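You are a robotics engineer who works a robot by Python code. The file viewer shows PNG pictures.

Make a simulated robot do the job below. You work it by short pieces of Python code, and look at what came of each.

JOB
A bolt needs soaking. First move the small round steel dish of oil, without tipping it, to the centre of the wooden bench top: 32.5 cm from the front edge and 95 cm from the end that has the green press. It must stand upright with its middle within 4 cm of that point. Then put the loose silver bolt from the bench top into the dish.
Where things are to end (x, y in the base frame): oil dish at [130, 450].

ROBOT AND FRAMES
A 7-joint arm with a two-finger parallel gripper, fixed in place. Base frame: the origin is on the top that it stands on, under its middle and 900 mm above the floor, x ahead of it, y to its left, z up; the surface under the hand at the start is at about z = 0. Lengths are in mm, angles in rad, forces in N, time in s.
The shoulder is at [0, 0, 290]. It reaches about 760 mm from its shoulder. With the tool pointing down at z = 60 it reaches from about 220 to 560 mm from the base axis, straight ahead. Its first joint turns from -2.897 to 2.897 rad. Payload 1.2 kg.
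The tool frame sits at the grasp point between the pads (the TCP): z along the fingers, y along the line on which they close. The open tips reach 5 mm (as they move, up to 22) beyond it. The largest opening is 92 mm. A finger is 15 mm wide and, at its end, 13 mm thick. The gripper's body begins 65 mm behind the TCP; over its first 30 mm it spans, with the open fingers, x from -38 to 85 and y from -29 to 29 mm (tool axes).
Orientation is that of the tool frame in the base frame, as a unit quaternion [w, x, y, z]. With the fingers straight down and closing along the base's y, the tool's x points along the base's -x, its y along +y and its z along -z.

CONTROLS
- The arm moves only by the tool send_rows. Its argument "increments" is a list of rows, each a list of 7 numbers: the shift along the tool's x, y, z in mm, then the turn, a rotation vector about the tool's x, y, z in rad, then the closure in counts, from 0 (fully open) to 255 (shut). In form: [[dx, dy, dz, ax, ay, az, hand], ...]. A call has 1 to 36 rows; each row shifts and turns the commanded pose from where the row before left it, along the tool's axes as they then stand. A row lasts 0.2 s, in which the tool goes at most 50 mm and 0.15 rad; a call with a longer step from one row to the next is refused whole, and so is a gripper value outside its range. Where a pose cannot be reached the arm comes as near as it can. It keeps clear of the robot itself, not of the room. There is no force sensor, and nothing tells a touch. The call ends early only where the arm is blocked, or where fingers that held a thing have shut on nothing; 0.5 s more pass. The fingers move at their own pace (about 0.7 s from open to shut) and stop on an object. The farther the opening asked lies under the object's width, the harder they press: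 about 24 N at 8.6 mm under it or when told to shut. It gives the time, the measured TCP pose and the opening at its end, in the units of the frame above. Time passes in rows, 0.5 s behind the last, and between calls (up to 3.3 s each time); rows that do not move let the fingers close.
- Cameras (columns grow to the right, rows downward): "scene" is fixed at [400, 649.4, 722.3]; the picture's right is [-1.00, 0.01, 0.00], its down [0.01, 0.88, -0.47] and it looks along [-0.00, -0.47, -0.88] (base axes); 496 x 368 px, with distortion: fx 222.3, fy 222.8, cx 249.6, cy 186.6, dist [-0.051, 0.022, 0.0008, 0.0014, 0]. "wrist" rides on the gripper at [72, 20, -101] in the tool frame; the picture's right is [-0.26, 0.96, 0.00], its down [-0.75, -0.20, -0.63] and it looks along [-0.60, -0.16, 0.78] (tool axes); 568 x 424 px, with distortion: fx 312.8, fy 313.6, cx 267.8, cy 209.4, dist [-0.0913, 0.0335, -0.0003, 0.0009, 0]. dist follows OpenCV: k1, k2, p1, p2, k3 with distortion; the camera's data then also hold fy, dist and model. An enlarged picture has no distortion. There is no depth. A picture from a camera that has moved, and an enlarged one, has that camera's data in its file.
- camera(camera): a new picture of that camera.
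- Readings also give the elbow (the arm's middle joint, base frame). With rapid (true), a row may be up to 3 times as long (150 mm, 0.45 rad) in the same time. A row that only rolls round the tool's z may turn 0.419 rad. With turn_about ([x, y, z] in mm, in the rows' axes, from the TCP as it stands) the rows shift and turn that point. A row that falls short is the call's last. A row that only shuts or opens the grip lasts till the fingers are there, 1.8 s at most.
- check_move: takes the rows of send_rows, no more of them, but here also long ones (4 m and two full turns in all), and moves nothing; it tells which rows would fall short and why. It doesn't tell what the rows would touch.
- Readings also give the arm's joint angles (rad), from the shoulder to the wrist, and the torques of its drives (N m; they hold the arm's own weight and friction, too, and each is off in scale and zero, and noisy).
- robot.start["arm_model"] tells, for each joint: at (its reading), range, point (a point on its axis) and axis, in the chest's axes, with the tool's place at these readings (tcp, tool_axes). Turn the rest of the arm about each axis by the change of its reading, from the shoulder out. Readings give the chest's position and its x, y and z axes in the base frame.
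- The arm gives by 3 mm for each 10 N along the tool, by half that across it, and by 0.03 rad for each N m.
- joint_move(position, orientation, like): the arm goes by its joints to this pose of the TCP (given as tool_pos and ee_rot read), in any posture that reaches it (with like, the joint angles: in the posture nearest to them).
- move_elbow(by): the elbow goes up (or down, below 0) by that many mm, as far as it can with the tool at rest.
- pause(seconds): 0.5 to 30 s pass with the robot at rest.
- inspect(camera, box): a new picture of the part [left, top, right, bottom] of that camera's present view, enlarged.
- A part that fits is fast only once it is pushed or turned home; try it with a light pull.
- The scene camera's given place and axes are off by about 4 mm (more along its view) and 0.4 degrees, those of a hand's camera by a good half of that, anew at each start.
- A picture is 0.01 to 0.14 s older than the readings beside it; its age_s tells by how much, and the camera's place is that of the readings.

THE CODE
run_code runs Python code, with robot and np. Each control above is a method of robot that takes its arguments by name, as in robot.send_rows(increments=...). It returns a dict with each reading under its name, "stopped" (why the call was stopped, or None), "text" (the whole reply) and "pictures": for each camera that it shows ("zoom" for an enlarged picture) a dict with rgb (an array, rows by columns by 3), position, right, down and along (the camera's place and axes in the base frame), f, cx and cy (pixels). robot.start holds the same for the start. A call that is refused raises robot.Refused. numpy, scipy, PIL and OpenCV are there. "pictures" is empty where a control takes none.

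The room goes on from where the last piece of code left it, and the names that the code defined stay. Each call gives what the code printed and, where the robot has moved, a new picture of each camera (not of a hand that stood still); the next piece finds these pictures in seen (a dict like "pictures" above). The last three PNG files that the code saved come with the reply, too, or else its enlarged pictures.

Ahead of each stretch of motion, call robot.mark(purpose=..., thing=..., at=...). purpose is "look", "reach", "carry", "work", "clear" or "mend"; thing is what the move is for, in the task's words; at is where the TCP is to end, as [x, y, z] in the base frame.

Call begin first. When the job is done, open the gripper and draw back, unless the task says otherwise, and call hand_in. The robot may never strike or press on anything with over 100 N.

Request:
begin()

```text
The code runs in /workdir/runs/start0.
time_s: 0.0
tool_pos: [320.4, 229.0, 336.5]
ee_rot: [0.001, 0.0, 1.0, 0.0]
width: 92.1
joint angles: [-0.634, 0.332, -0.024, 1.431, -0.042, 1.377, 0.653]
joint torques: [-0.32, -6.69, 0.05, -4.06, -0.03, 0.05, -0.06]
elbow: [99.4, 72.2, 553.4]
chest position: [0.1, -0.6, 289.6]
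chest axes: [[1.0, -0.0002, 0.0], [0.0002, 1.0, 0.0], [0.0, 0.0, 1.0]]
at 0 s; pictures: scene, wrist
```

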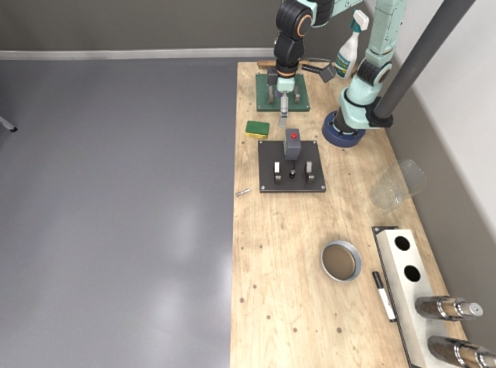

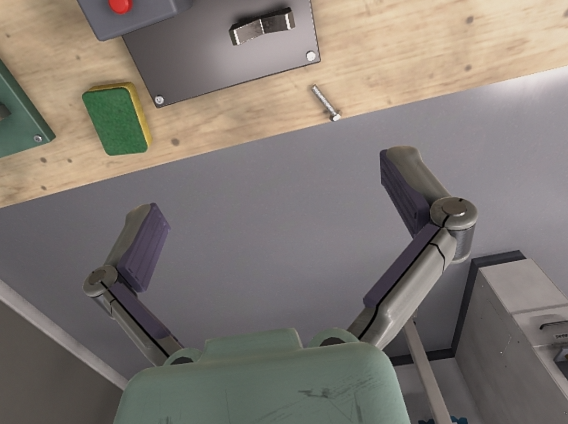

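```python
import cv2
from PIL import Image
print(robot.start.keys())
print(robot.start['arm_model'])
for k,p in robot.start['pictures'].items():
    print(k,{a:b for a,b in p.items() if a!='rgb'})
Z={}
for n,b in dict(dish=[305,225,385,295],bolt=[215,165,285,220],all=[215,40,496,368]).items():
    r=robot.inspect(camera='scene',box=b)
    p=r['pictures']['zoom'];Z[n]=p
    print(n,p['rgb'].shape,{a:b for a,b in p.items() if a!='rgb'})
    Image.fromarray(p['rgb']).save(n+'.png')
```

```text
dict_keys(['stopped', 'text', 'time_s', 'tool_pos', 'ee_rot', 'width', 'joint angles', 'joint torques', 'elbow', 'chest position', 'chest axes', 'pictures', 'arm_model'])
{'at': [-0.63425, 0.33214, -0.02513, 1.43187, -0.04241, 1.37741, 0.6524], 'range': [[-2.86234, 2.86234], [-1.46608, 2.05949], [-2.56563, 2.56563], [0.03491, 2.56563], [-1.46608, 1.46608], [-2.00713, 2.00713], [-3.00197, 3.00197]], 'point': [[0.0, 0.0, -100.0], [0.0, 0.0, 0.0], [22.8, 16.8, 82.3], [99.4, 72.2, 264.4], [277.9, 197.0, 252.4], [320.0, 229.1, 242.0], [320.0, 229.1, 172.0]], 'axis': [[0.0, 0.0, -1.0], [-0.5925, 0.8055, 0.0], [0.2626, 0.1932, 0.9454], [-0.5732, 0.8194, -0.0082], [-0.1526, -0.1166, -0.9814], [-0.6069, 0.7948, 0.0], [0.0, 0.0, -1.0]], 'slides': [False, False, False, False, False, False, False], 'tcp': [320.0, 229.1, 46.0], 'tool_axes': [[-1.0, 0.0002, 0.0], [0.0002, 1.0, 0.0], [0.0, 0.0, -1.0]]}
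scene {'position': array([400. , 649.4, 722.3]), 'right': array([-1.    ,  0.0098,  0.    ]), 'down': array([ 0.0086,  0.881 , -0.4731]), 'along': array([-0.0046, -0.4731, -0.881 ]), 'f': 222.3, 'cx': 249.6, 'cy': 186.6, 'fy': 222.8, 'dist': array([-0.051 ,  0.022 ,  0.0008,  0.0014,  0.    ]), 'model': 'radial', 'age_s': 0.065}
wrist {'position': array([248.5, 248.6, 437.2]), 'right': array([ 2.625e-01,  9.650e-01, -3.000e-04]), 'down': array([ 0.7536, -0.2048,  0.6247]), 'along': array([ 0.6027, -0.1641, -0.7809]), 'f': 312.8, 'cx': 267.8, 'cy': 209.4, 'fy': 313.6, 'dist': array([-0.0913,  0.0335, -0.0003,  0.0009,  0.    ]), 'model': 'radial', 'age_s': 0.029}
dish (369, 496, 3) {'position': array([400. , 649.4, 722.3]), 'right': array([-1.    ,  0.0098,  0.    ]), 'down': array([ 0.0086,  0.881 , -0.4731]), 'along': array([-0.0046, -0.4731, -0.881 ]), 'f': 1139.6, 'cx': -248.5, 'cy': -196.9, 'age_s': 0.065}
bolt (369, 496, 3) {'position': array([400. , 649.4, 722.3]), 'right': array([-1.    ,  0.0098,  0.    ]), 'down': array([ 0.0086,  0.881 , -0.4731]), 'along': array([-0.0046, -0.4731, -0.881 ]), 'f': 1491.7, 'cx': 245.4, 'cy': 144.7, 'age_s': 0.065}
all (369, 496, 3) {'position': array([400. , 649.4, 722.3]), 'right': array([-1.    ,  0.0098,  0.    ]), 'down': array([ 0.0086,  0.881 , -0.4731]), 'along': array([-0.0046, -0.4731, -0.881 ]), 'f': 244.3, 'cx': 209.1, 'cy': 164.8, 'age_s': 0.065}
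at 0 s; pictures: dish.png, bolt.png, all.png
```

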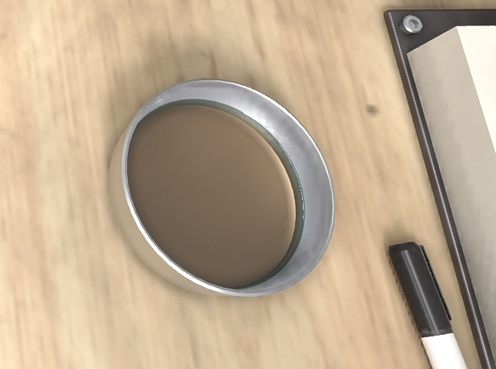

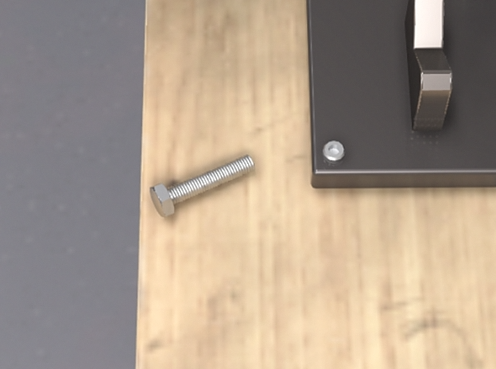

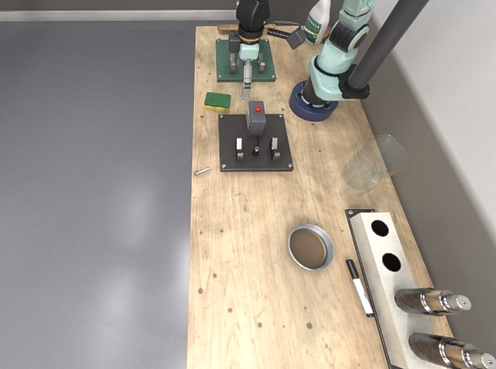

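```python
from scipy.spatial.transform import Rotation as Rot
def ray(p,uv):
    uv=np.atleast_2d(np.array(uv,float))
    if 'dist' in p:
        K=np.array([[p['f'],0,p['cx']],[0,p['fy'],p['cy']],[0,0,1]])
        n=cv2.undistortPoints(uv.reshape(-1,1,2),K,np.array(p['dist'])).reshape(-1,2)
    else:
        n=(uv-[p['cx'],p['cy']])/p['f']
    return n[:,:1]*p['right']+n[:,1:]*p['down']+p['along']
def onz(p,uv,z=0):
    d=ray(p,uv); o=np.array(p['position'])
    return o+d*((z-o[2])/d[:,2:3])
def proj(p,P):
    P=np.atleast_2d(P)-p['position']
    c=np.stack([P@p['right'],P@p['down'],P@p['along']],1)
    if 'dist' in p:
        K=np.array([[p['f'],0,p['cx']],[0,p['fy'],p['cy']],[0,0,1]])
        return cv2.projectPoints(c,np.zeros(3),np.zeros(3),K,np.array(p['dist']))[0].reshape(-1,2)
    return c[:,:2]/c[:,2:]*p['f']+[p['cx'],p['cy']]
np.set_printoptions(precision=1,suppress=True)
S=robot.start['pictures']['scene'];W0=robot.start['pictures']['wrist']
print('edge',onz(S,[[237,63],[234,190],[230,366]]))
print('back edge',onz(S,[[393,148],[440,270]]))
print('bolt',onz(Z['bolt'],[[162,201],[253,161]],4))
print('bolt wrist',onz(W0,[[336,117],[313,87]],4))
print('edge wrist',onz(W0,[[0,208],[300,128],[560,68]],0))
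print('plate',onz(S,[[260,192],[326,192],[259,141],[317,141]],8))
print('glass',onz(S,[[385,199]],0))
print('marker',onz(S,[[376,272],[393,321]],8))
print('rack',onz(S,[[372,227],[409,366]],5))
for z in (20,30,40):
    print(z,onz(Z['dish'],[[123,165],[205,79],[335,205],[250,296]],z))
print('target px',proj(S,[[130,450,0],[0,0,0]]))
Z2={}
for n,b in dict(mid=[280,140,430,260],press=[235,55,345,150],fix=[250,120,340,200]).items():
    r=robot.inspect(camera='scene',box=b)
    p=r['pictures']['zoom'];Z[n]=p
    Image.fromarray(p['rgb']).resize((992,738),Image.LANCZOS).save(n+'.png')
```

```text
edge [[ 457.1 -491.2    0. ]
 [ 453.5  275.1    0. ]
 [ 453.3  792.6    0. ]]
back edge [[-199.5   85.7    0. ]
 [-197.4  563.1    0. ]]
bolt [[441.3 297.5   4. ]
 [392.2 273.8   4. ]]
bolt wrist [[443.8 297.7   4. ]
 [392.8 273.2   4. ]]
edge wrist [[ 450.3 -330.3    0. ]
 [ 449.   243.7    0. ]
 [ 451.7  609.2    0. ]]
plate [[359.  288.2   8. ]
 [120.2 290.6   8. ]
 [355.6  54.    8. ]
 [116.3  55.4   8. ]]
glass [[-94.7 317.1   0. ]]
marker [[ 11.7 566.2   8. ]
 [ -1.3 696.5   8. ]]
rack [[-15.4 422.6   5. ]
 [-12.9 797.    5. ]]
20 [[176.7 519.9  20. ]
 [117.5 468.9  20. ]
 [ 55.8 543.9  20. ]
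 [116.5 592.6  20. ]]
30 [[179.9 521.8  30. ]
 [121.5 471.4  30. ]
 [ 60.7 545.4  30. ]
 [120.5 593.4  30. ]]
40 [[183.1 523.6  40. ]
 [125.5 474.   40. ]
 [ 65.6 546.9  40. ]
 [124.5 594.2  40. ]]
target px [[330.5 236.1]
 [341.3 132.1]]
at 0 s; pictures: mid.png, press.png, fix.png
```

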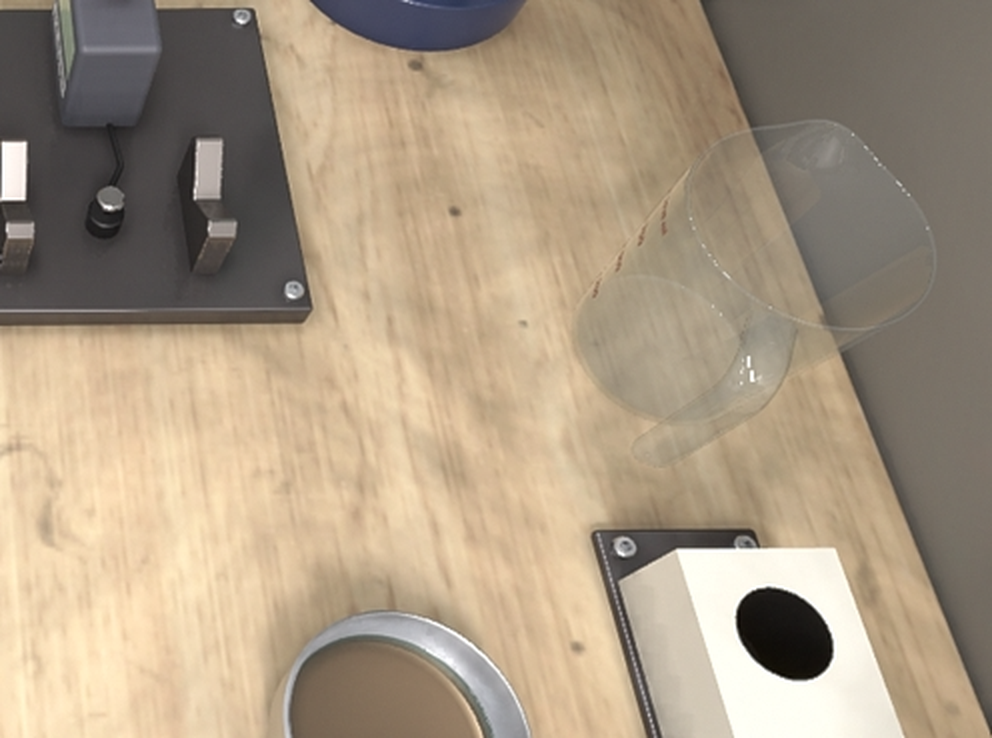

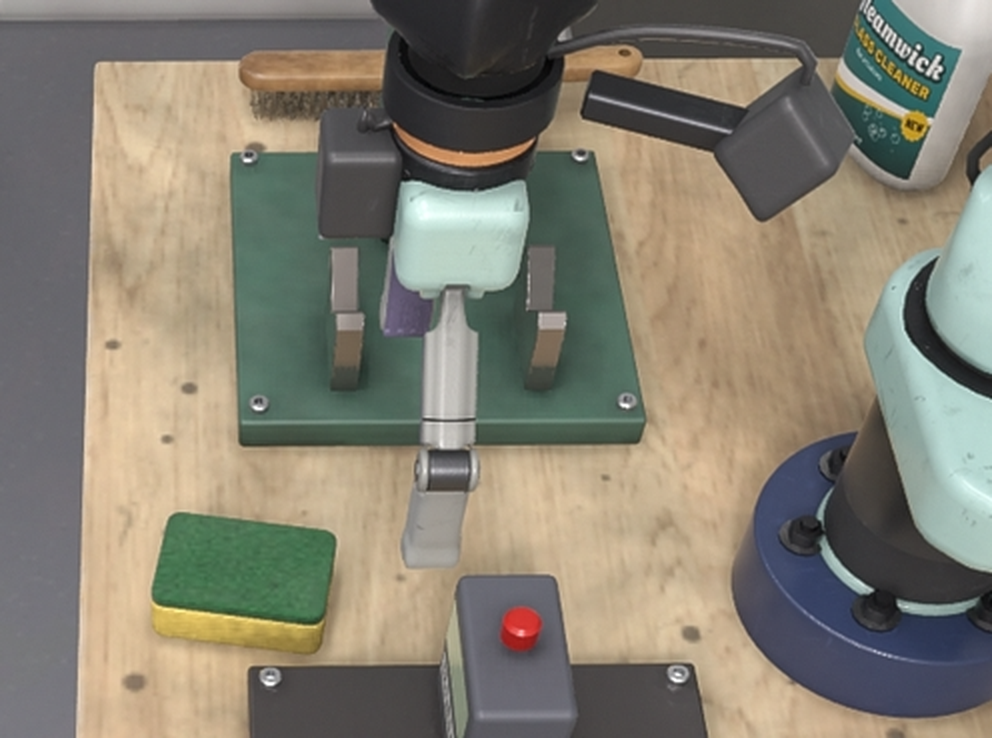

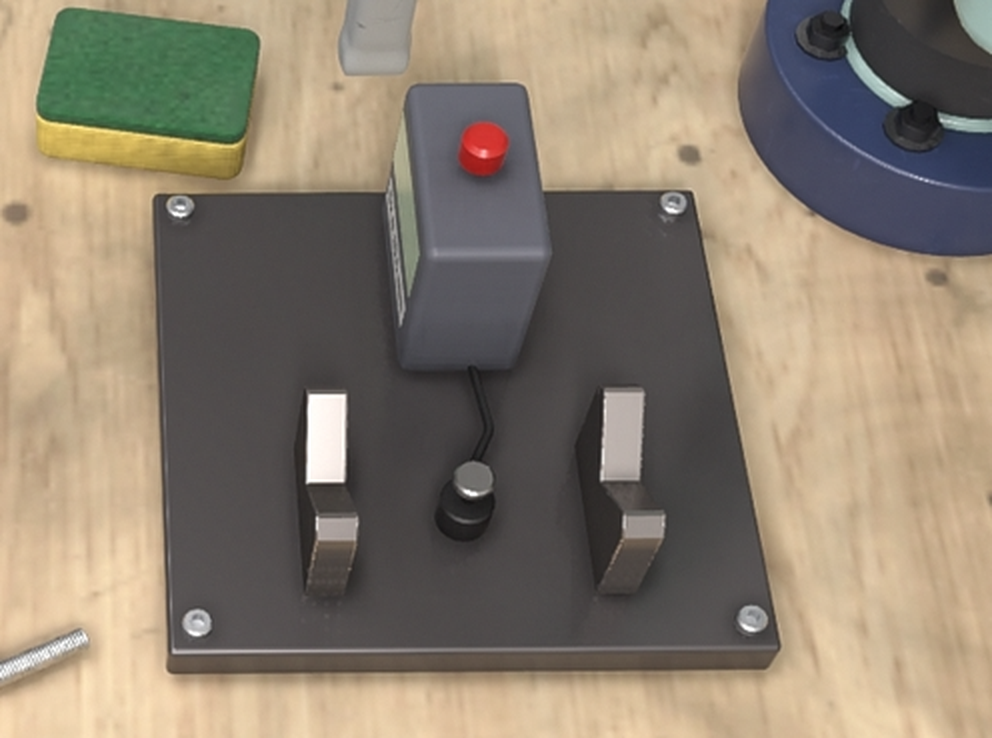

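```python
r=robot.inspect(camera='scene',box=[310,235,374,287]);p=r['pictures']['zoom'];Z['d2']=p
print({a:b for a,b in p.items() if a!='rgb'})
Image.fromarray(p['rgb']).resize((1488,1107),Image.LANCZOS).save('d2.png')
```

```text
{'position': array([400. , 649.4, 722.3]), 'right': array([-1.,  0.,  0.]), 'down': array([ 0. ,  0.9, -0.5]), 'along': array([-0. , -0.5, -0.9]), 'f': 1533.8, 'cx': -397.9, 'cy': -334.9, 'age_s': 0.065}
at 0 s; pictures: d2.png
```

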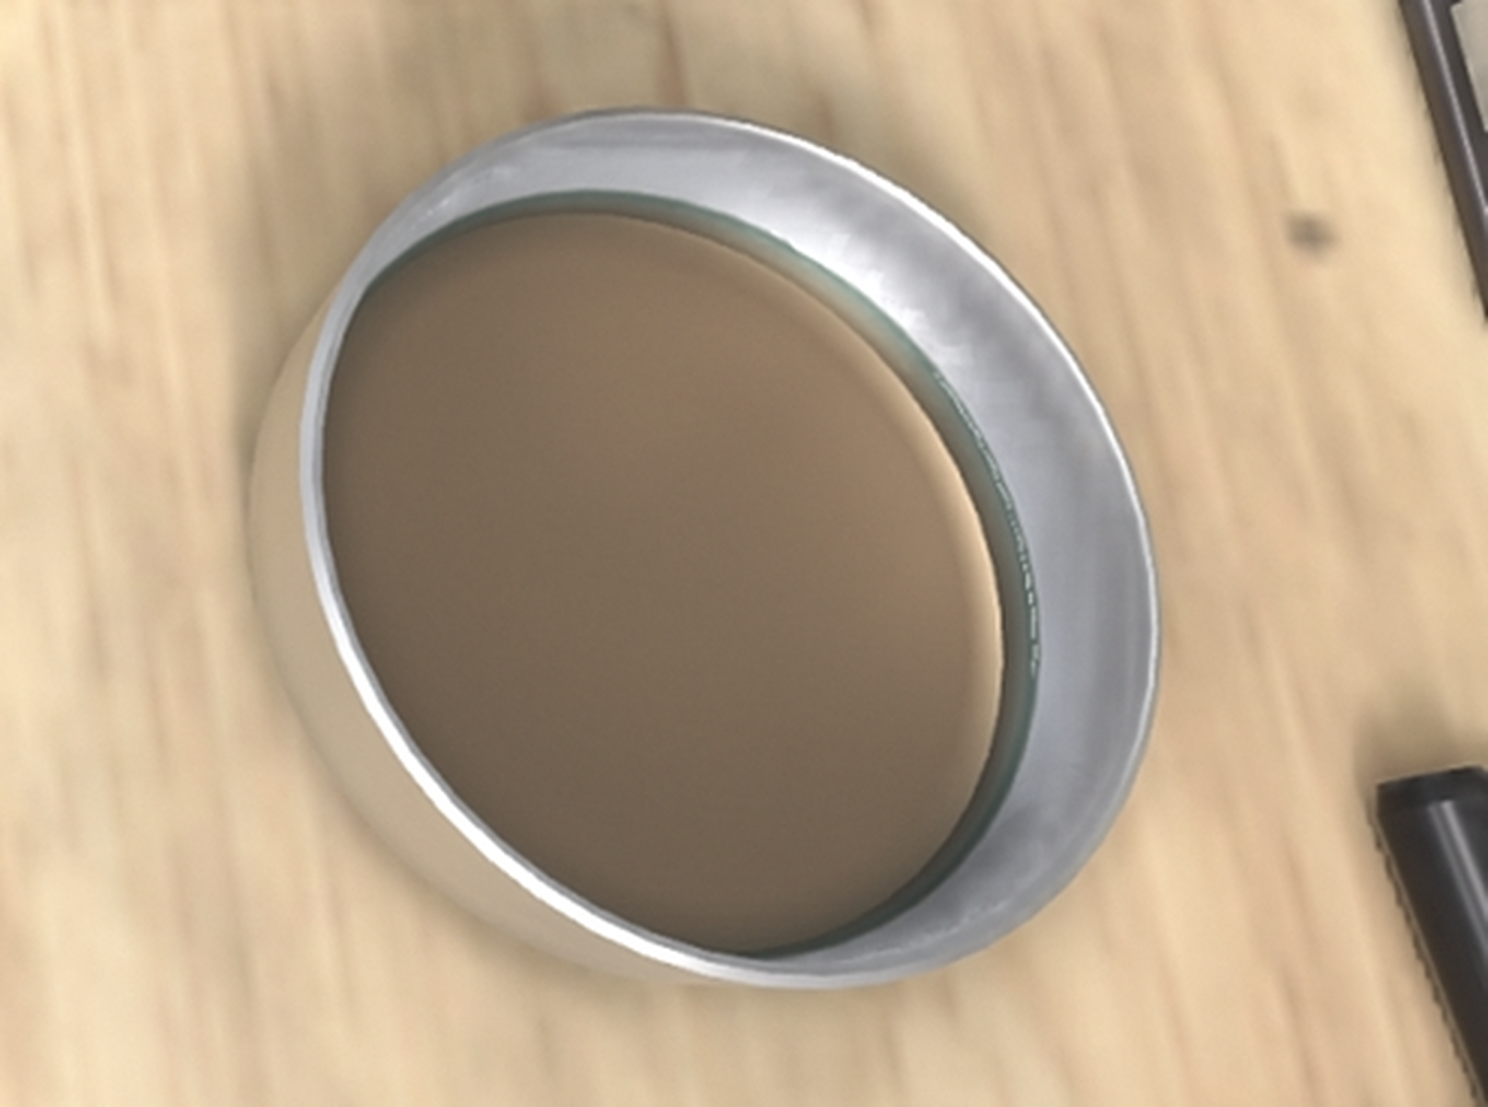

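```python
from scipy.optimize import least_squares
def circ(P):
    A=np.c_[2*P[:,:2],np.ones(len(P))];s=np.linalg.lstsq(A,(P[:,:2]**2).sum(1),rcond=None)[0]
    R=np.sqrt(s[2]+s[0]**2+s[1]**2);return np.array([s[0],s[1],R,np.std(np.linalg.norm(P[:,:2]-s[:2],axis=1))])
f3=lambda a:(np.array(a,float)+.5)/3-.5
rim=f3([[300,460],[318,335],[380,228],[500,138],[650,106],[800,134],[950,218],[1060,335],[1135,485],[1161,630],[1135,780],[1060,890],[950,964],[810,990],[680,968],[550,908],[430,805],[340,660]])
oil=f3([[420,243],[500,203],[590,189],[700,205],[800,250],[900,330],[985,450],[1030,570],[1036,680],[1005,800],[940,890]])
oil2=f3([[420,252],[500,219],[590,212],[700,233],[800,285],[900,375],[970,490],[1002,640],[985,770],[930,865]])
base=f3([[247,510],[260,620],[310,740],[400,855],[500,928],[600,972],[262,420]])
for z in (25,30,35,40,45):print('rim',z,circ(onz(Z['d2'],rim,z)))
for z in (5,10,15,20):print('oil',z,circ(onz(Z['d2'],oil,z)),circ(onz(Z['d2'],oil2,z)))
for z in (0,5,10):print('base',z,circ(onz(Z['d2'],base,z)))
```

```text
rim 25 [118.9 531.6  61.8   0.2]
rim 30 [120.9 532.4  61.4   0.2]
rim 35 [122.9 533.3  60.9   0.2]
rim 40 [124.9 534.1  60.5   0.2]
rim 45 [127.  535.   60.    0.2]
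oil 5 [122.  532.9  55.4   0.3] [125.2 534.1  53.5   0.2]
oil 10 [123.9 533.7  55.    0.3] [127.1 534.9  53.1   0.2]
oil 15 [125.8 534.5  54.7   0.3] [129.  535.7  52.7   0.2]
oil 20 [127.8 535.3  54.3   0.3] [130.9 536.5  52.3   0.2]
base 0 [124.6 533.8  56.9   0.1]
base 5 [126.5 534.6  56.5   0.1]
base 10 [128.5 535.4  56.1   0.1]
at 0 s; pictures: none, as the robot has not moved
```

```python
for n,b in dict(pole=[310,0,496,160],rack=[340,200,496,368]).items():
    r=robot.inspect(camera='scene',box=b)
    p=r['pictures']['zoom'];Z[n]=p
    Image.fromarray(p['rgb']).resize((992,738),Image.LANCZOS).save(n+'.png')
f2=lambda a:(np.array(a,float)+.5)/2-.5
print('jug base',circ(onz(Z['mid'],f2([[575,330],[600,390],[680,422],[640,275],[720,310]]),0)))
for z in (120,140,160,180):print('jug top',z,circ(onz(Z['mid'],f2([[688,195],[720,270],[790,320],[870,327],[935,260],[730,135]]),z)))
for z in (30,60,90,120):print('handle',z,onz(Z['mid'],f2([[645,455],[760,385]]),z))
```

```text
jug base [-88.2 306.7  49.7   1.1]
jug top 120 [-106.7  293.7   61.5    0.7]
jug top 140 [-89.8 305.6  59.5   0.6]
jug top 160 [-73.  317.4  57.4   0.6]
jug top 180 [-56.2 329.2  55.4   0.6]
handle 30 [[ -40.5  386.6   30. ]
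 [-117.8  345.3   30. ]]
handle 60 [[-21.4 398.   60. ]
 [-95.4 358.4  60. ]]
handle 90 [[ -2.3 409.4  90. ]
 [-72.9 371.6  90. ]]
handle 120 [[ 16.8 420.8 120. ]
 [-50.5 384.8 120. ]]
at 0 s; pictures: pole.png, rack.png
```

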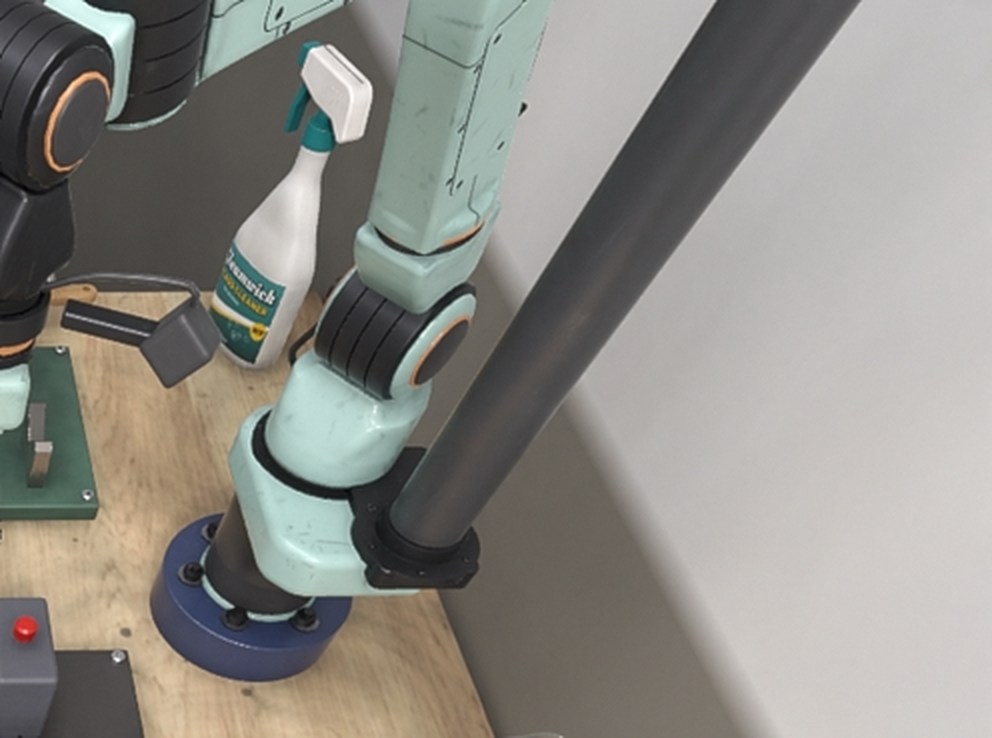

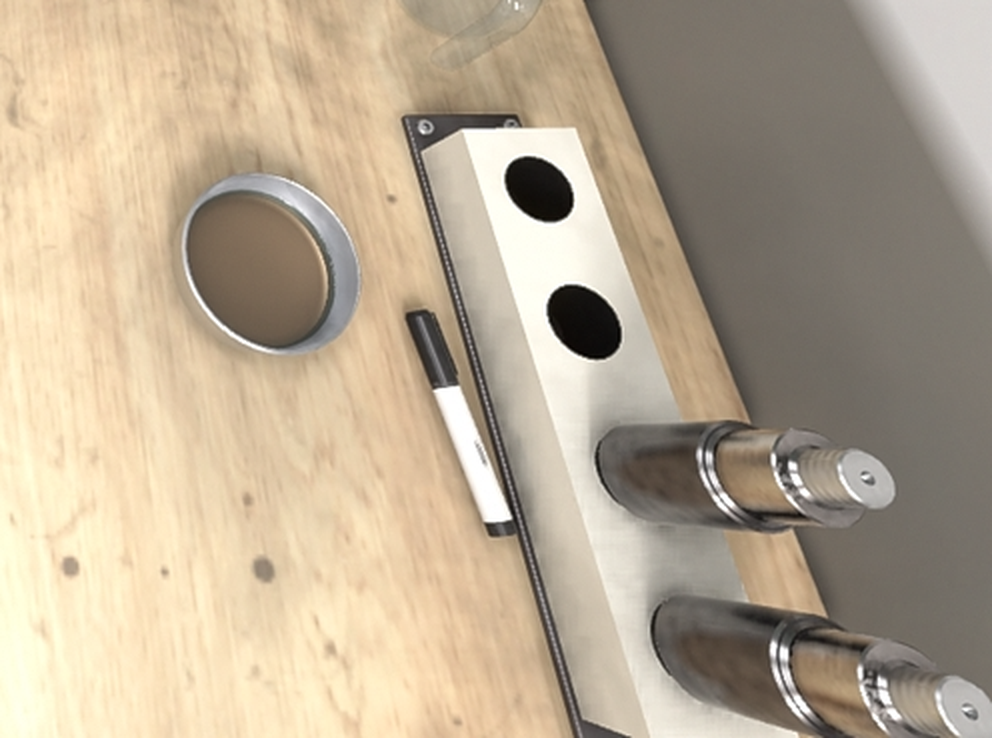

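```python
def q2R(q): return Rot.from_quat([q[1],q[2],q[3],q[0]])
R0=Rot.from_matrix(np.diag([-1.,1,-1]))
cmd=dict(p=np.array(robot.start['tool_pos'],float),R=q2R(robot.start['ee_rot']),g=0.)
def mkrows(poses):
    p,R=cmd['p'].copy(),cmd['R'];rows=[]
    for P,Q,g in poses:
        rows.append([*R.inv().apply(np.array(P)-p),*(R.inv()*Q).as_rotvec(),float(round(g))]);p,R=np.array(P,float),Q
    return [[float(x) for x in r] for r in rows]
def seg(a,b,n):
    out=[];rv=(a[1].inv()*b[1]).as_rotvec()
    for i in range(1,n+1):
        t=i/n;s=t*t*(3-2*t)
        out.append((np.array(a[0])+(np.array(b[0])-a[0])*s,a[1]*Rot.from_rotvec(rv*s),a[2]+(b[2]-a[2])*s))
    return out
def cur(): return (cmd['p'].copy(),cmd['R'],cmd['g'])
def go(poses):
    r=robot.send_rows(increments=mkrows(poses))
    cmd.update(p=np.array(poses[-1][0],float),R=poses[-1][1],g=poses[-1][2])
    print(r['text']);print('err',np.array(r['tool_pos'])-cmd['p'],np.degrees((q2R(r['ee_rot'])*cmd['R'].inv()).as_rotvec()))
    return r
Rg=Rot.from_euler('x',4.5,degrees=True)*R0
print(Rg.apply([0,0,1])*100)
G=np.array([125,474.5,41.])
pre=G-Rg.apply([0,0,1])*60
path=seg(cur(),(pre,Rg,150),14)
print(robot.check_move(increments=mkrows(path+[(G,Rg,150),(G+[5,-84,0],Rg,150)]))['text'])
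```

```text
[  0.    7.8 -99.7]
every row is in reach
at 0 s; pictures: scene, wrist
```

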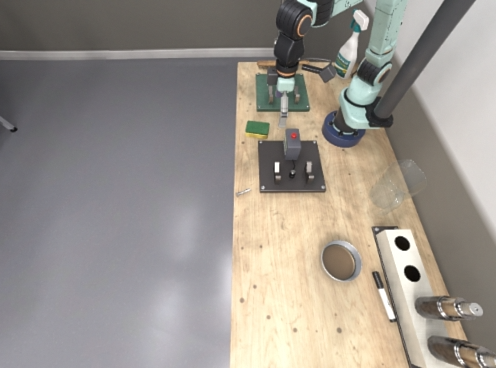

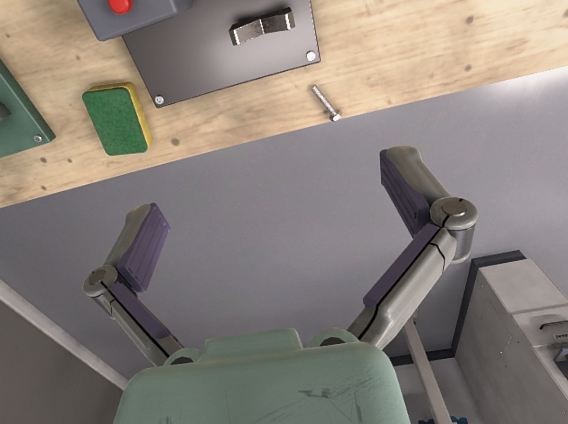

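```python
r=robot.inspect(camera='wrist',box=[275,65,375,140]);Z['wb0']=r['pictures']['zoom']
Image.fromarray(Z['wb0']['rgb']).save('wb0.png')
robot.mark(purpose='reach',thing='oil dish',at=[float(x) for x in G])
r=go(path)
```

```text
time_s: 3.3
tool_pos: [124.9, 470.6, 102.1]
ee_rot: [0.0, 0.002, 0.999, 0.039]
width: 37.4
joint angles: [-1.178, 0.915, 0.26, 1.36, 0.267, 0.789, 1.136]
joint torques: [-0.61, -8.99, 0.82, -3.84, -0.06, -0.11, -0.06]
elbow: [86.8, 231.8, 443.2]
joints allow a turn about the tool's z of: [2.618, -1.222]
chest position: [0.1, -0.6, 289.6]
chest axes: [[1.0, 0.0, 0.0], [0.0, 1.0, 0.0], [0.0, 0.0, 1.0]]
err [-0.1  0.8  1.3] [-0.   0.  -0.2]
at 3 s; pictures: scene, wrist, wb0.png
```

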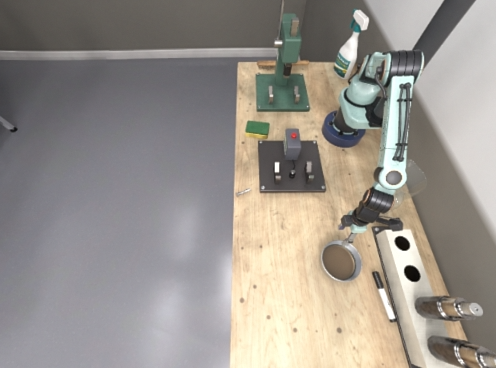

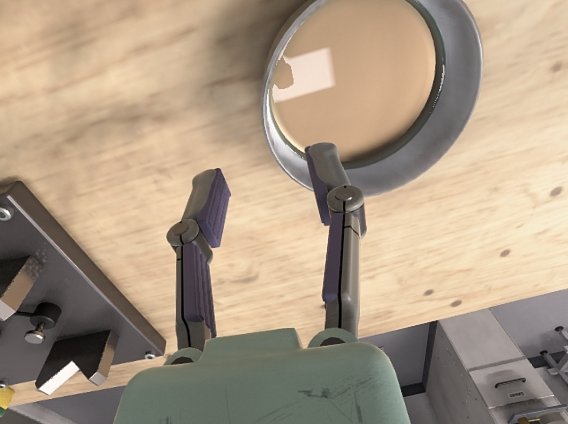

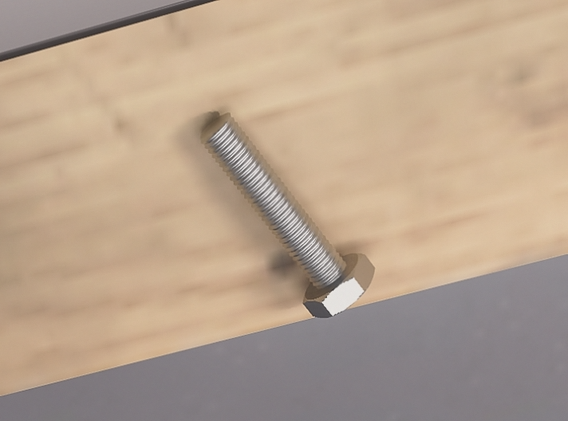

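```python
r=robot.inspect(camera='wrist',box=[230,0,510,210]);Z['wd']=r['pictures']['zoom']
Image.fromarray(Z['wd']['rgb']).resize((Z['wd']['rgb'].shape[1]*2,Z['wd']['rgb'].shape[0]*2),Image.LANCZOS).save('wd.png')
r=robot.inspect(camera='scene',box=[310,205,410,285]);Z['sd']=r['pictures']['zoom']
Image.fromarray(Z['sd']['rgb']).resize((992,738),Image.LANCZOS).save('sd.png')
W1=seen['wrist']
```

```text
at 3 s; pictures: wd.png, sd.png
```

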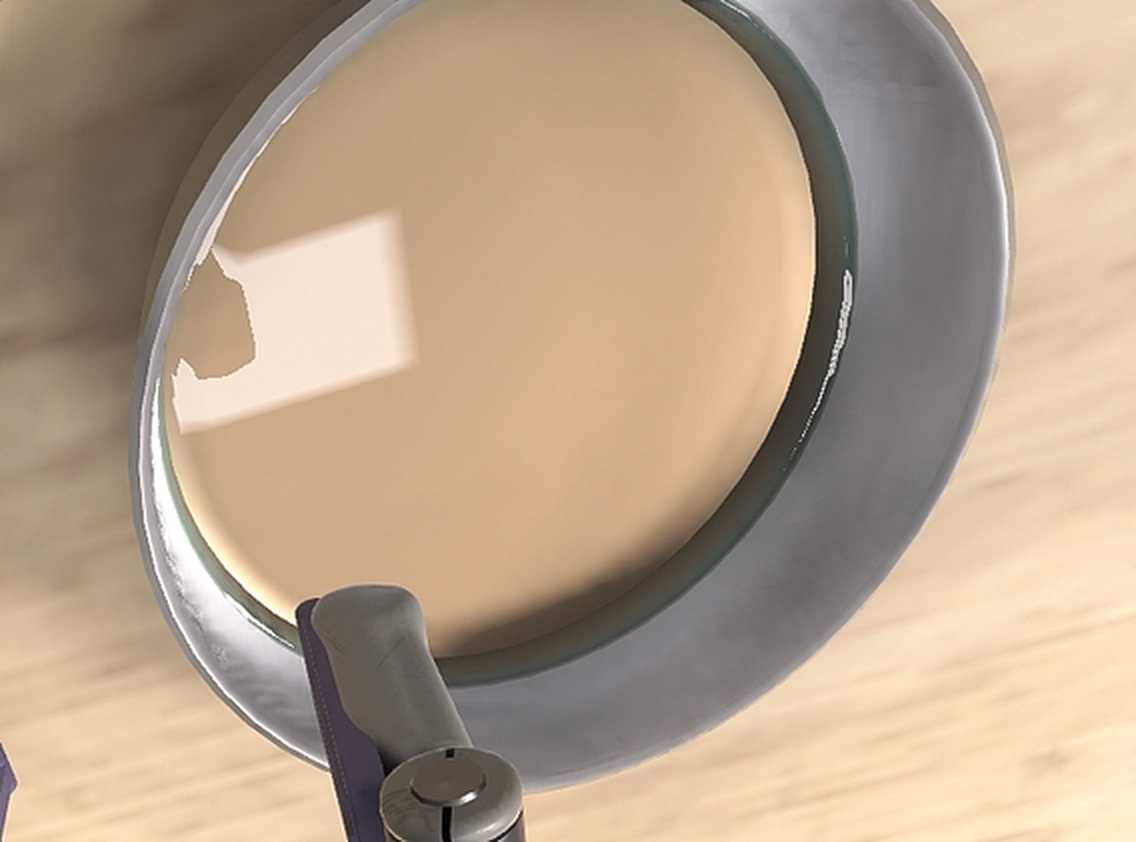

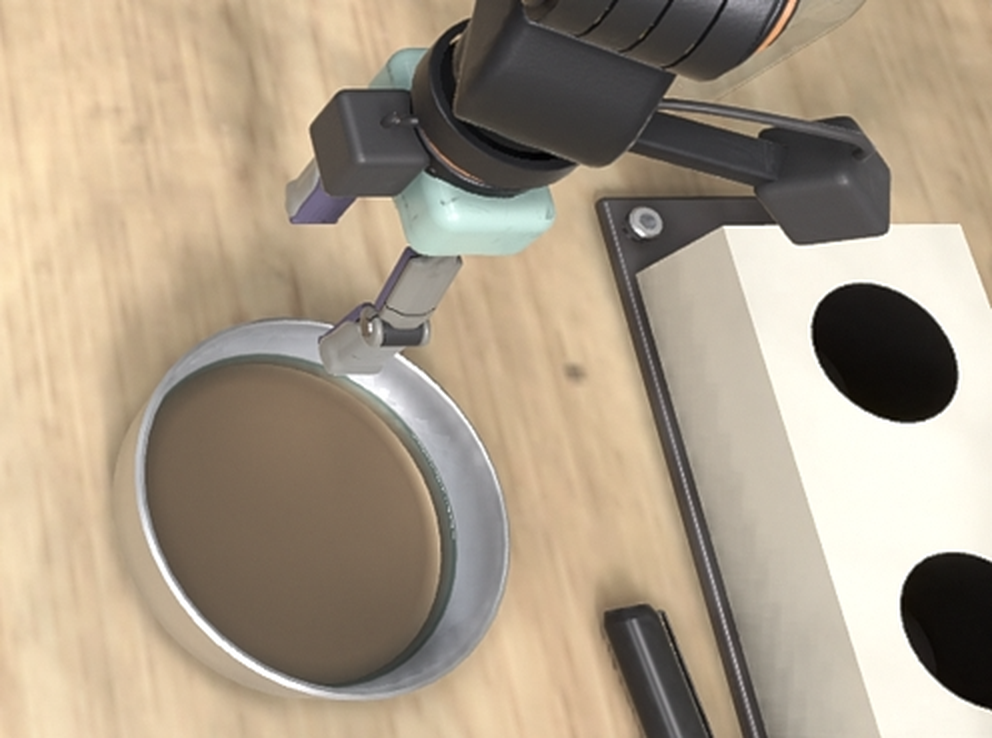

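```python
rw=f2([[370,0],[280,80],[200,190],[150,310],[129,440],[140,570],[185,680],[260,752],[560,790],[680,745],[800,665],[900,555],[980,410],[1015,240],[995,100],[935,0]])
ow=f2([[740,5],[810,75],[850,170],[857,270],[825,400],[755,520],[660,615],[560,668],[470,688],[280,645],[205,570],[165,470]])
bw=f2([[141,300],[160,215],[210,130],[270,50]])
for z in (34,37,40,43,46):print('rim',z,circ(onz(Z['wd'],rw,z)))
for z in (6,9,12,15):print('oil',z,circ(onz(Z['wd'],ow,z)))
def tri(a,ua,b,ub):
    d1=ray(a,ua)[0];d2=ray(b,ub)[0]
    t=np.linalg.lstsq(np.c_[d1,-d2],b['position']-a['position'],rcond=None)[0]
    p1=a['position']+t[0]*d1;p2=b['position']+t[1]*d2
    return p1,p2
print('tip',tri(Z['wd'],f2([[375,590]]),Z['sd'],f2([[355,373]])))
# pad corner: plane y=+18.7 in tool frame
Rm=q2R([0.0,0.002,0.999,0.039]);pm=np.array([124.9,470.6,102.1])
o=Rm.inv().apply(Z['wd']['position']-pm);d=Rm.inv().apply(ray(Z['wd'],f2([[297,606]]))[0]);print(o,o+d*(7.5-o[0])/d[0])
for uv in ([219,168],[231,193],[221,246]):
    d=Rm.inv().apply(ray(W1,[uv])[0]);print(o+d*(-18.7-o[1])/d[1])
```

```text
rim 34 [130.8 535.6  64.    0.8]
rim 37 [129.4 534.7  62.8   0.8]
rim 40 [128.  533.7  61.7   0.8]
rim 43 [126.6 532.8  60.5   0.8]
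rim 46 [125.3 531.9  59.4   0.8]
oil 6 [130.4 536.2  57.5   0.3]
oil 9 [129.2 535.4  56.6   0.3]
oil 12 [128.1 534.6  55.7   0.3]
oil 15 [126.9 533.8  54.9   0.3]
tip (array([121.3, 500.2,  77.8]), array([120.8, 501.3,  77.7]))
[ 71.7  19.7 -99.3] [ 7.5 18.5 20.2]
[ 10.1 -18.7  15.7]
[ -4.9 -18.7  17.5]
[ -3.5 -18.7 -17.8]
at 3 s; pictures: none, as the robot has not moved
```

```python
G=np.array([126.5,473.6,39.5])
robot.mark(purpose='reach',thing='oil dish',at=[float(x) for x in G])
r=go(seg(cur(),(G,Rg,175),6)+[(G,Rg,175),(G,Rg,255)])
r=robot.inspect(camera='scene',box=[300,200,400,285]);Z['sd2']=r['pictures']['zoom']
Image.fromarray(Z['sd2']['rgb']).resize((992,738),Image.LANCZOS).save('sd2.png')
```

```text
time_s: 5.6
tool_pos: [125.0, 473.3, 39.1]
ee_rot: [0.0, 0.002, 0.999, 0.039]
width: 3.2
joint angles: [-1.183, 1.066, 0.251, 1.319, 0.257, 0.677, 1.133]
joint torques: [-0.48, -9.59, 0.96, -3.07, -0.04, 0.01, -0.06]
elbow: [90.5, 252.5, 405.2]
joints allow a turn about the tool's z of: [2.618, -1.222]
chest position: [0.1, -0.6, 289.6]
chest axes: [[1.0, 0.0, 0.0], [0.0, 1.0, 0.0], [0.0, 0.0, 1.0]]
err [-1.5 -0.3 -0.4] [-0.   0.  -0.2]
at 6 s; pictures: scene, wrist, sd2.png
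```

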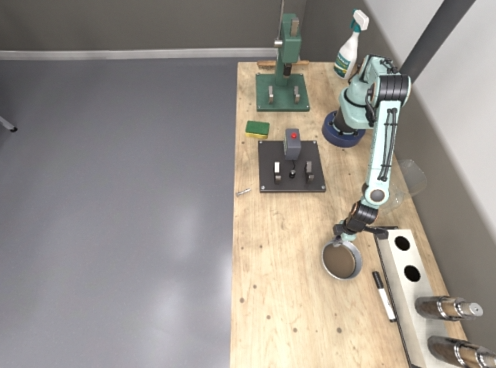

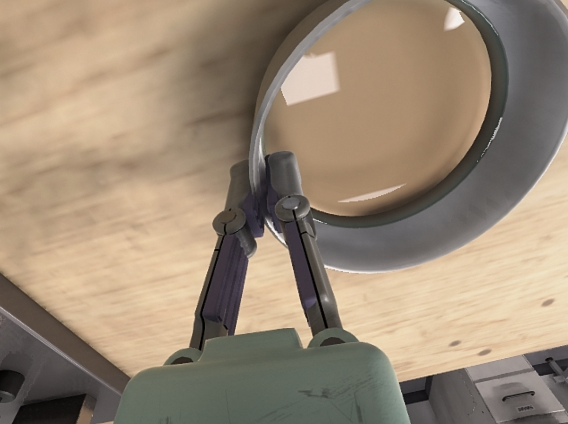

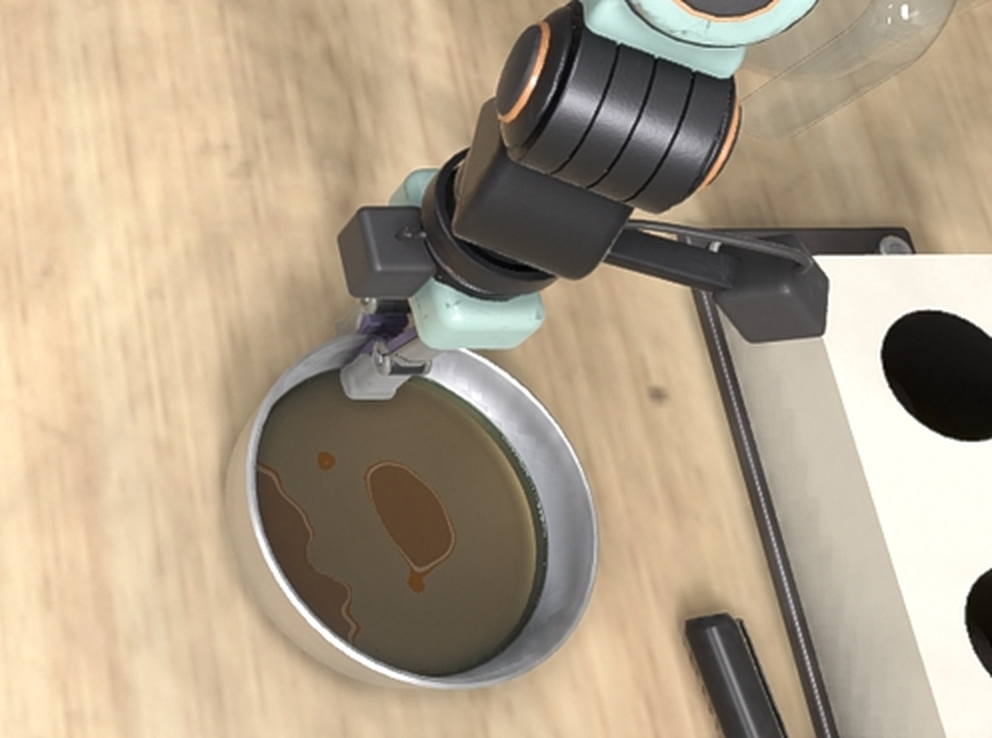

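```python
W2=seen['wrist']
rs=f2([[244,480],[252,425],[285,370],[330,340],[480,352],[540,400],[585,470],[597,540],[580,620],[530,670],[450,689],[380,675],[310,628],[262,555]])
print(circ(onz(Z['sd2'],rs,42)),circ(onz(Z['d2'],rim,42)))
Image.fromarray(W2['rgb']).resize((1136,848),Image.LANCZOS).save('w2.png')
```

```text
[123.9 529.6  60.6   0.4] [125.8 534.4  60.3   0.2]
at 6 s; pictures: w2.png
```

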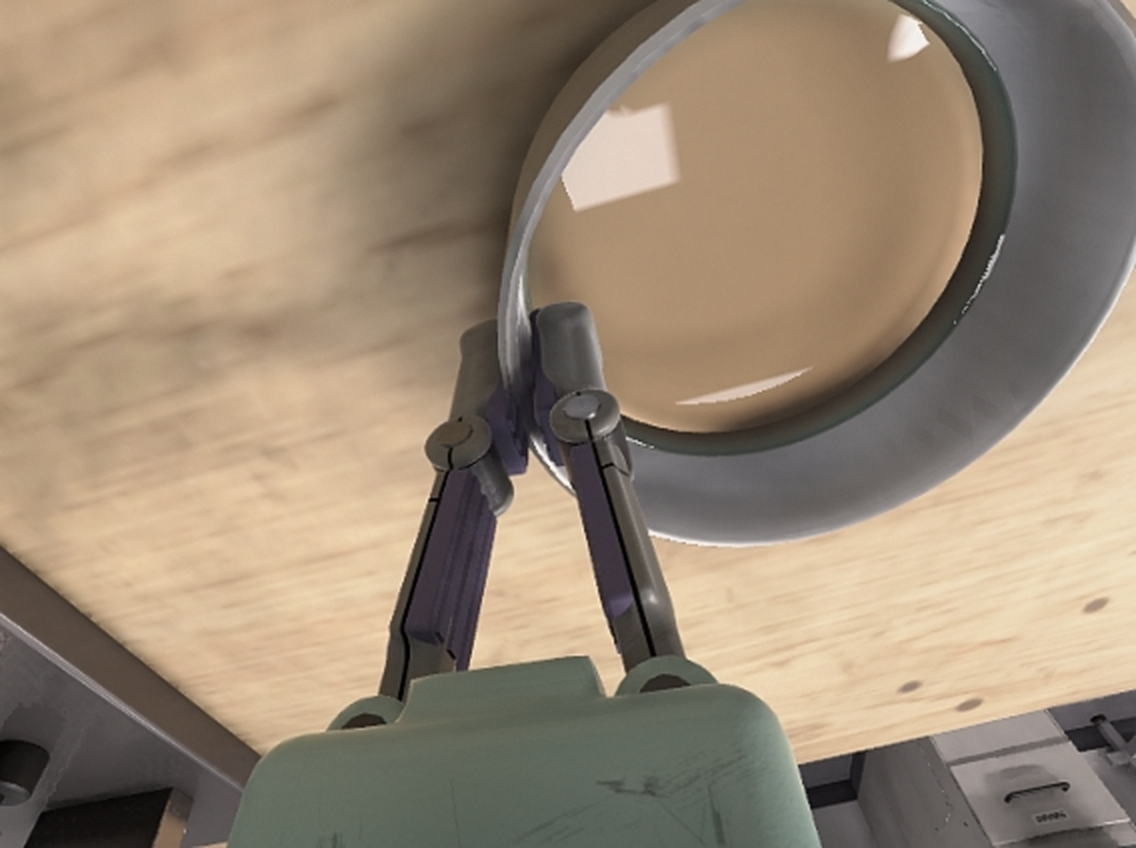

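```python
def fit3(obs,x0):
    def res(x):
        c=x[:3];n=np.array([x[3],x[4],1]);n/=np.linalg.norm(n);out=[]
        for p,uv in obs:
            d=ray(p,uv);o=p['position'];P=o+d*(((c-o)@n)/(d@n))[:,None]
            out+=list(np.linalg.norm(P-c,axis=1)-x[5])
        return out
    s=least_squares(res,x0);x=s.x
    return x[:3],np.degrees(x[3:5]),x[5],np.std(s.fun)
rw2=f2([[698,0],[620,62],[560,140],[520,220],[500,300],[650,536],[740,546],[850,526],[960,470],[1050,385],[1120,290]])
print(fit3([(Z['d2'],rim),(Z['wd'],rw)],[126,533,42,0,0,60]))
print(fit3([(Z['sd2'],rs),(W2,rw2)],[126,533,42,0,0,60]))
print(circ(onz(W2,rw2,42)))
```

```text
(array([126. , 534.1,  42.7]), array([-0.8,  1.7]), np.float64(60.591480777164456), np.float64(0.7526950923231418))
(array([124.3, 529.8,  43. ]), array([-0.4,  1.3]), np.float64(60.56090814065991), np.float64(0.30888249575043514))
[125.7 529.   60.9   0.4]
at 6 s; pictures: none, as the robot has not moved
```

```python
D=G+[4.5,-79.5,0]
robot.mark(purpose='carry',thing='oil dish',at=[float(x) for x in D])
def mj(t): t=np.clip(t,0,1);return t**3*(10-15*t+6*t*t)
N=20;path=[]
for i in range(1,N+1):
    s=mj((i-2)/15);h=11*(mj(i/5)-mj((i-14)/6))
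    path.append((G+(D-G)*s+[0,0,h],Rg,255))
r=go(path)
r=robot.inspect(camera='scene',box=[290,180,390,265]);Z['sd3']=r['pictures']['zoom']
Image.fromarray(Z['sd3']['rgb']).resize((992,738),Image.LANCZOS).save('sd3.png')
```

```text
time_s: 10.0
tool_pos: [129.6, 393.3, 41.0]
ee_rot: [0.0, 0.001, 0.999, 0.042]
width: 2.9
joint angles: [-1.077, 0.876, 0.246, 1.761, 0.176, 0.433, 1.15]
joint torques: [-0.77, -8.31, 0.9, -3.33, -0.04, -0.06, -0.05]
elbow: [107.9, 214.4, 453.9]
joints allow a turn about the tool's z of: [2.094, -2.269]
chest position: [0.1, -0.6, 289.6]
chest axes: [[1.0, 0.0, 0.0], [0.0, 1.0, 0.0], [0.0, 0.0, 1.0]]
err [-1.4 -0.8  1.5] [ 0.3  0.  -0.1]
at 10 s; pictures: scene, wrist, sd3.png
```

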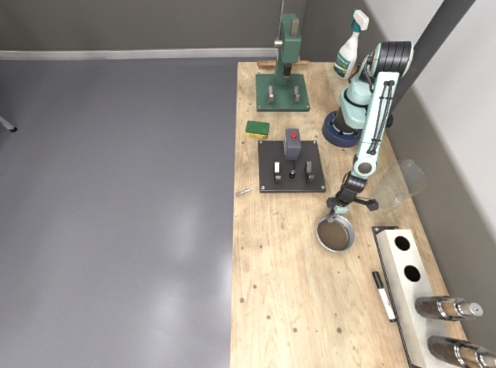

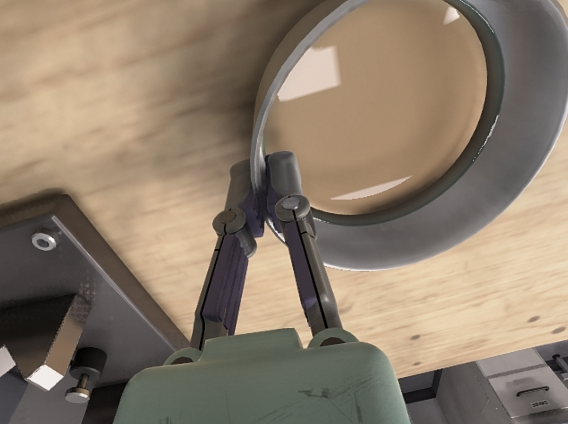

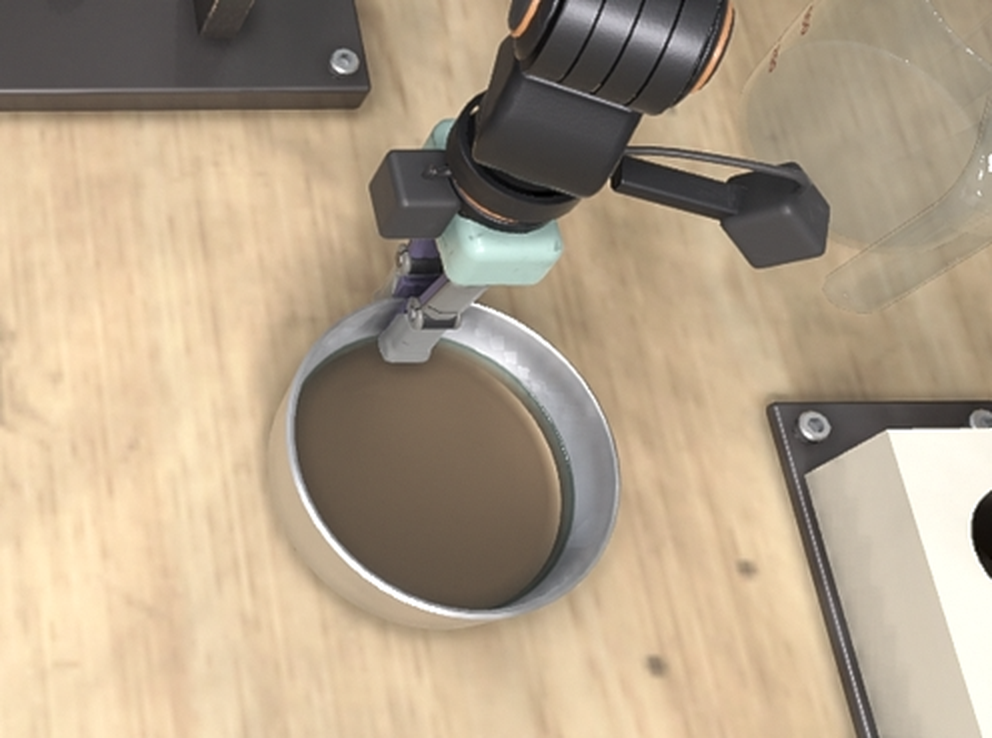

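```python
rs3=f2([[286,420],[298,365],[335,322],[510,315],[570,362],[608,425],[620,490],[603,555],[560,600],[480,621],[410,607],[345,560],[302,495]])
print(circ(onz(Z['sd3'],rs3,43)))
print(tri(Z['wb0'],[[214,127]],Z['bolt'],[[253,161]]))
print(tri(Z['wb0'],[[339,286]],Z['bolt'],[[162,201]]))
a=onz(Z['wb0'],[[214,127]],5)[0];b=onz(Z['wb0'],[[339,286]],8)[0];print(a,b,np.degrees(np.arctan2(*(b-a)[1::-1])))
print('dia',np.linalg.norm(np.diff(onz(Z['wb0'],[[247,203],[276,182]],6),axis=0)),np.linalg.norm(np.diff(onz(Z['bolt'],[[207,172],[213,189]],6),axis=0)))
Rb=Rot.from_euler('z',26,degrees=True)*R0
B=np.array([422,287.5,24.])
def smooth(keys,ns):
    # keys: poses; overlapped smooth segments; ns: list of (start,len)
    N=max(s+l for s,l in ns);out=[]
    for i in range(1,N+1):
        p=np.array(keys[0][0],float);R=keys[0][1];g=keys[0][2]
        for k,(s0,l) in enumerate(ns):
            t=np.clip((i-s0)/l,0,1);s=t*t*(3-2*t)
            p=p+(np.array(keys[k+1][0])-keys[k][0])*s
            R=Rot.from_rotvec((keys[k+1][1]*keys[k][1].inv()).as_rotvec()*s)*R
            g+=(keys[k+1][2]-keys[k][2])*s
        out.append((p,R,g))
    return out
D2=D-[0,0,1.8]
up=D2-Rg.apply([0,0,1])*70
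p1=[(D2,Rg,255),(D2,Rg,255),(D2,Rg,185)]
p2=smooth([(D2,Rg,185),(up,Rg,185),(B+[0,0,50],Rb,160)],[(0,6),(4,12)])
print(robot.check_move(increments=mkrows(p1+p2+[(B,Rb,160)]))['text'])
for q in p2:print(q[0])
```

```text
[128.2 450.1  60.6   0.6]
(array([392.6, 273. ,   3.1]), array([392.2, 273.2,   3. ]))
(array([441.3, 297.8,   4.8]), array([441.2, 297.8,   4.7]))
[391.9 272.9   5. ] [439.8 297.4   8. ] 27.0939837507357
dia 8.667452822596234 10.783674056372394
every row is in reach
[131.  393.7  42.9]
[131.  392.7  55.8]
[131.  391.4  72.6]
[131.  390.   89.4]
[136.7 387.  101.7]
[152.6 381.1 105. ]
[176.5 372.8 102.3]
[206.4 362.4  98.8]
[240.5 350.6  94.9]
[276.5 338.1  90.7]
[312.5 325.5  86.6]
[346.6 313.7  82.7]
[376.5 303.3  79.2]
[400.4 295.   76.5]
[416.3 289.5  74.7]
[422.  287.5  74. ]
at 10 s; pictures: scene, wrist
```

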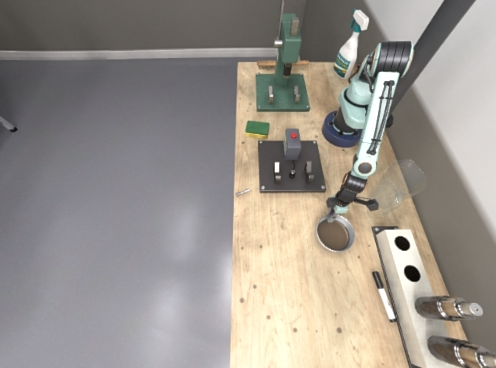

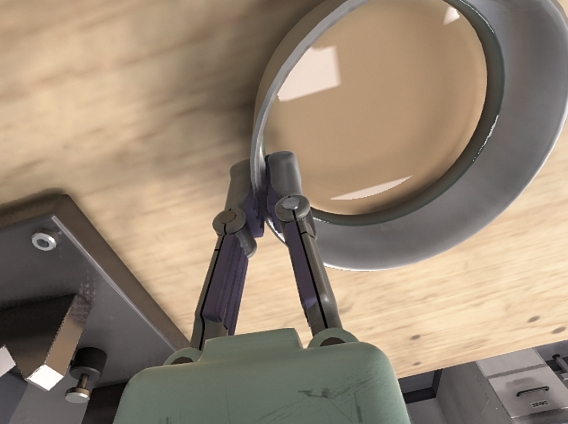

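```python
robot.mark(purpose='clear',thing='oil dish',at=[float(x) for x in D2])
r=go(p1)
if r['stopped'] is None and r['width']>15:
    robot.mark(purpose='reach',thing='silver bolt',at=[float(x) for x in B])
    r=go(p2)
    r=robot.inspect(camera='wrist',box=[170,40,390,205]);Z['wb1']=r['pictures']['zoom']
    Image.fromarray(Z['wb1']['rgb']).resize((Z['wb1']['rgb'].shape[1]*2,Z['wb1']['rgb'].shape[0]*2),Image.LANCZOS).save('wb1.png')
    r=robot.inspect(camera='scene',box=[295,200,385,290]);Z['sd4']=r['pictures']['zoom']
    Image.fromarray(Z['sd4']['rgb']).resize((992,738),Image.LANCZOS).save('sd4.png')
```

```text
time_s: 11.0
tool_pos: [129.4, 393.4, 38.3]
ee_rot: [0.0, 0.002, 0.999, 0.04]
width: 24.9
joint angles: [-1.08, 0.887, 0.244, 1.754, 0.18, 0.435, 1.148]
joint torques: [-0.1, -8.92, 1.02, -2.35, -0.16, -0.1, -0.06]
elbow: [109.1, 216.6, 453.0]
joints allow a turn about the tool's z of: [2.094, -2.269]
chest position: [0.1, -0.6, 289.6]
chest axes: [[1.0, 0.0, 0.0], [0.0, 1.0, 0.0], [0.0, 0.0, 1.0]]
err [-1.6 -0.7  0.6] [ 0.1  0.  -0.2]
time_s: 14.7
tool_pos: [420.9, 287.3, 73.6]
ee_rot: [-0.002, -0.223, 0.975, 0.002]
width: 34.0
joint angles: [-0.623, 1.094, -0.079, 1.072, -0.129, 0.976, 0.243]
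joint torques: [-0.19, -9.82, -0.18, -4.0, 0.01, 0.13, -0.09]
elbow: [220.0, 156.9, 395.4]
joints allow a turn about the tool's z of: [4.014, -4.189]
chest position: [0.1, -0.6, 289.6]
chest axes: [[1.0, 0.0, 0.0], [0.0, 1.0, 0.0], [0.0, 0.0, 1.0]]
err [-1.1 -0.2 -0.4] [ 0.2  0.3 -0.2]
at 15 s; pictures: scene, wrist, wb1.png, sd4.png
```

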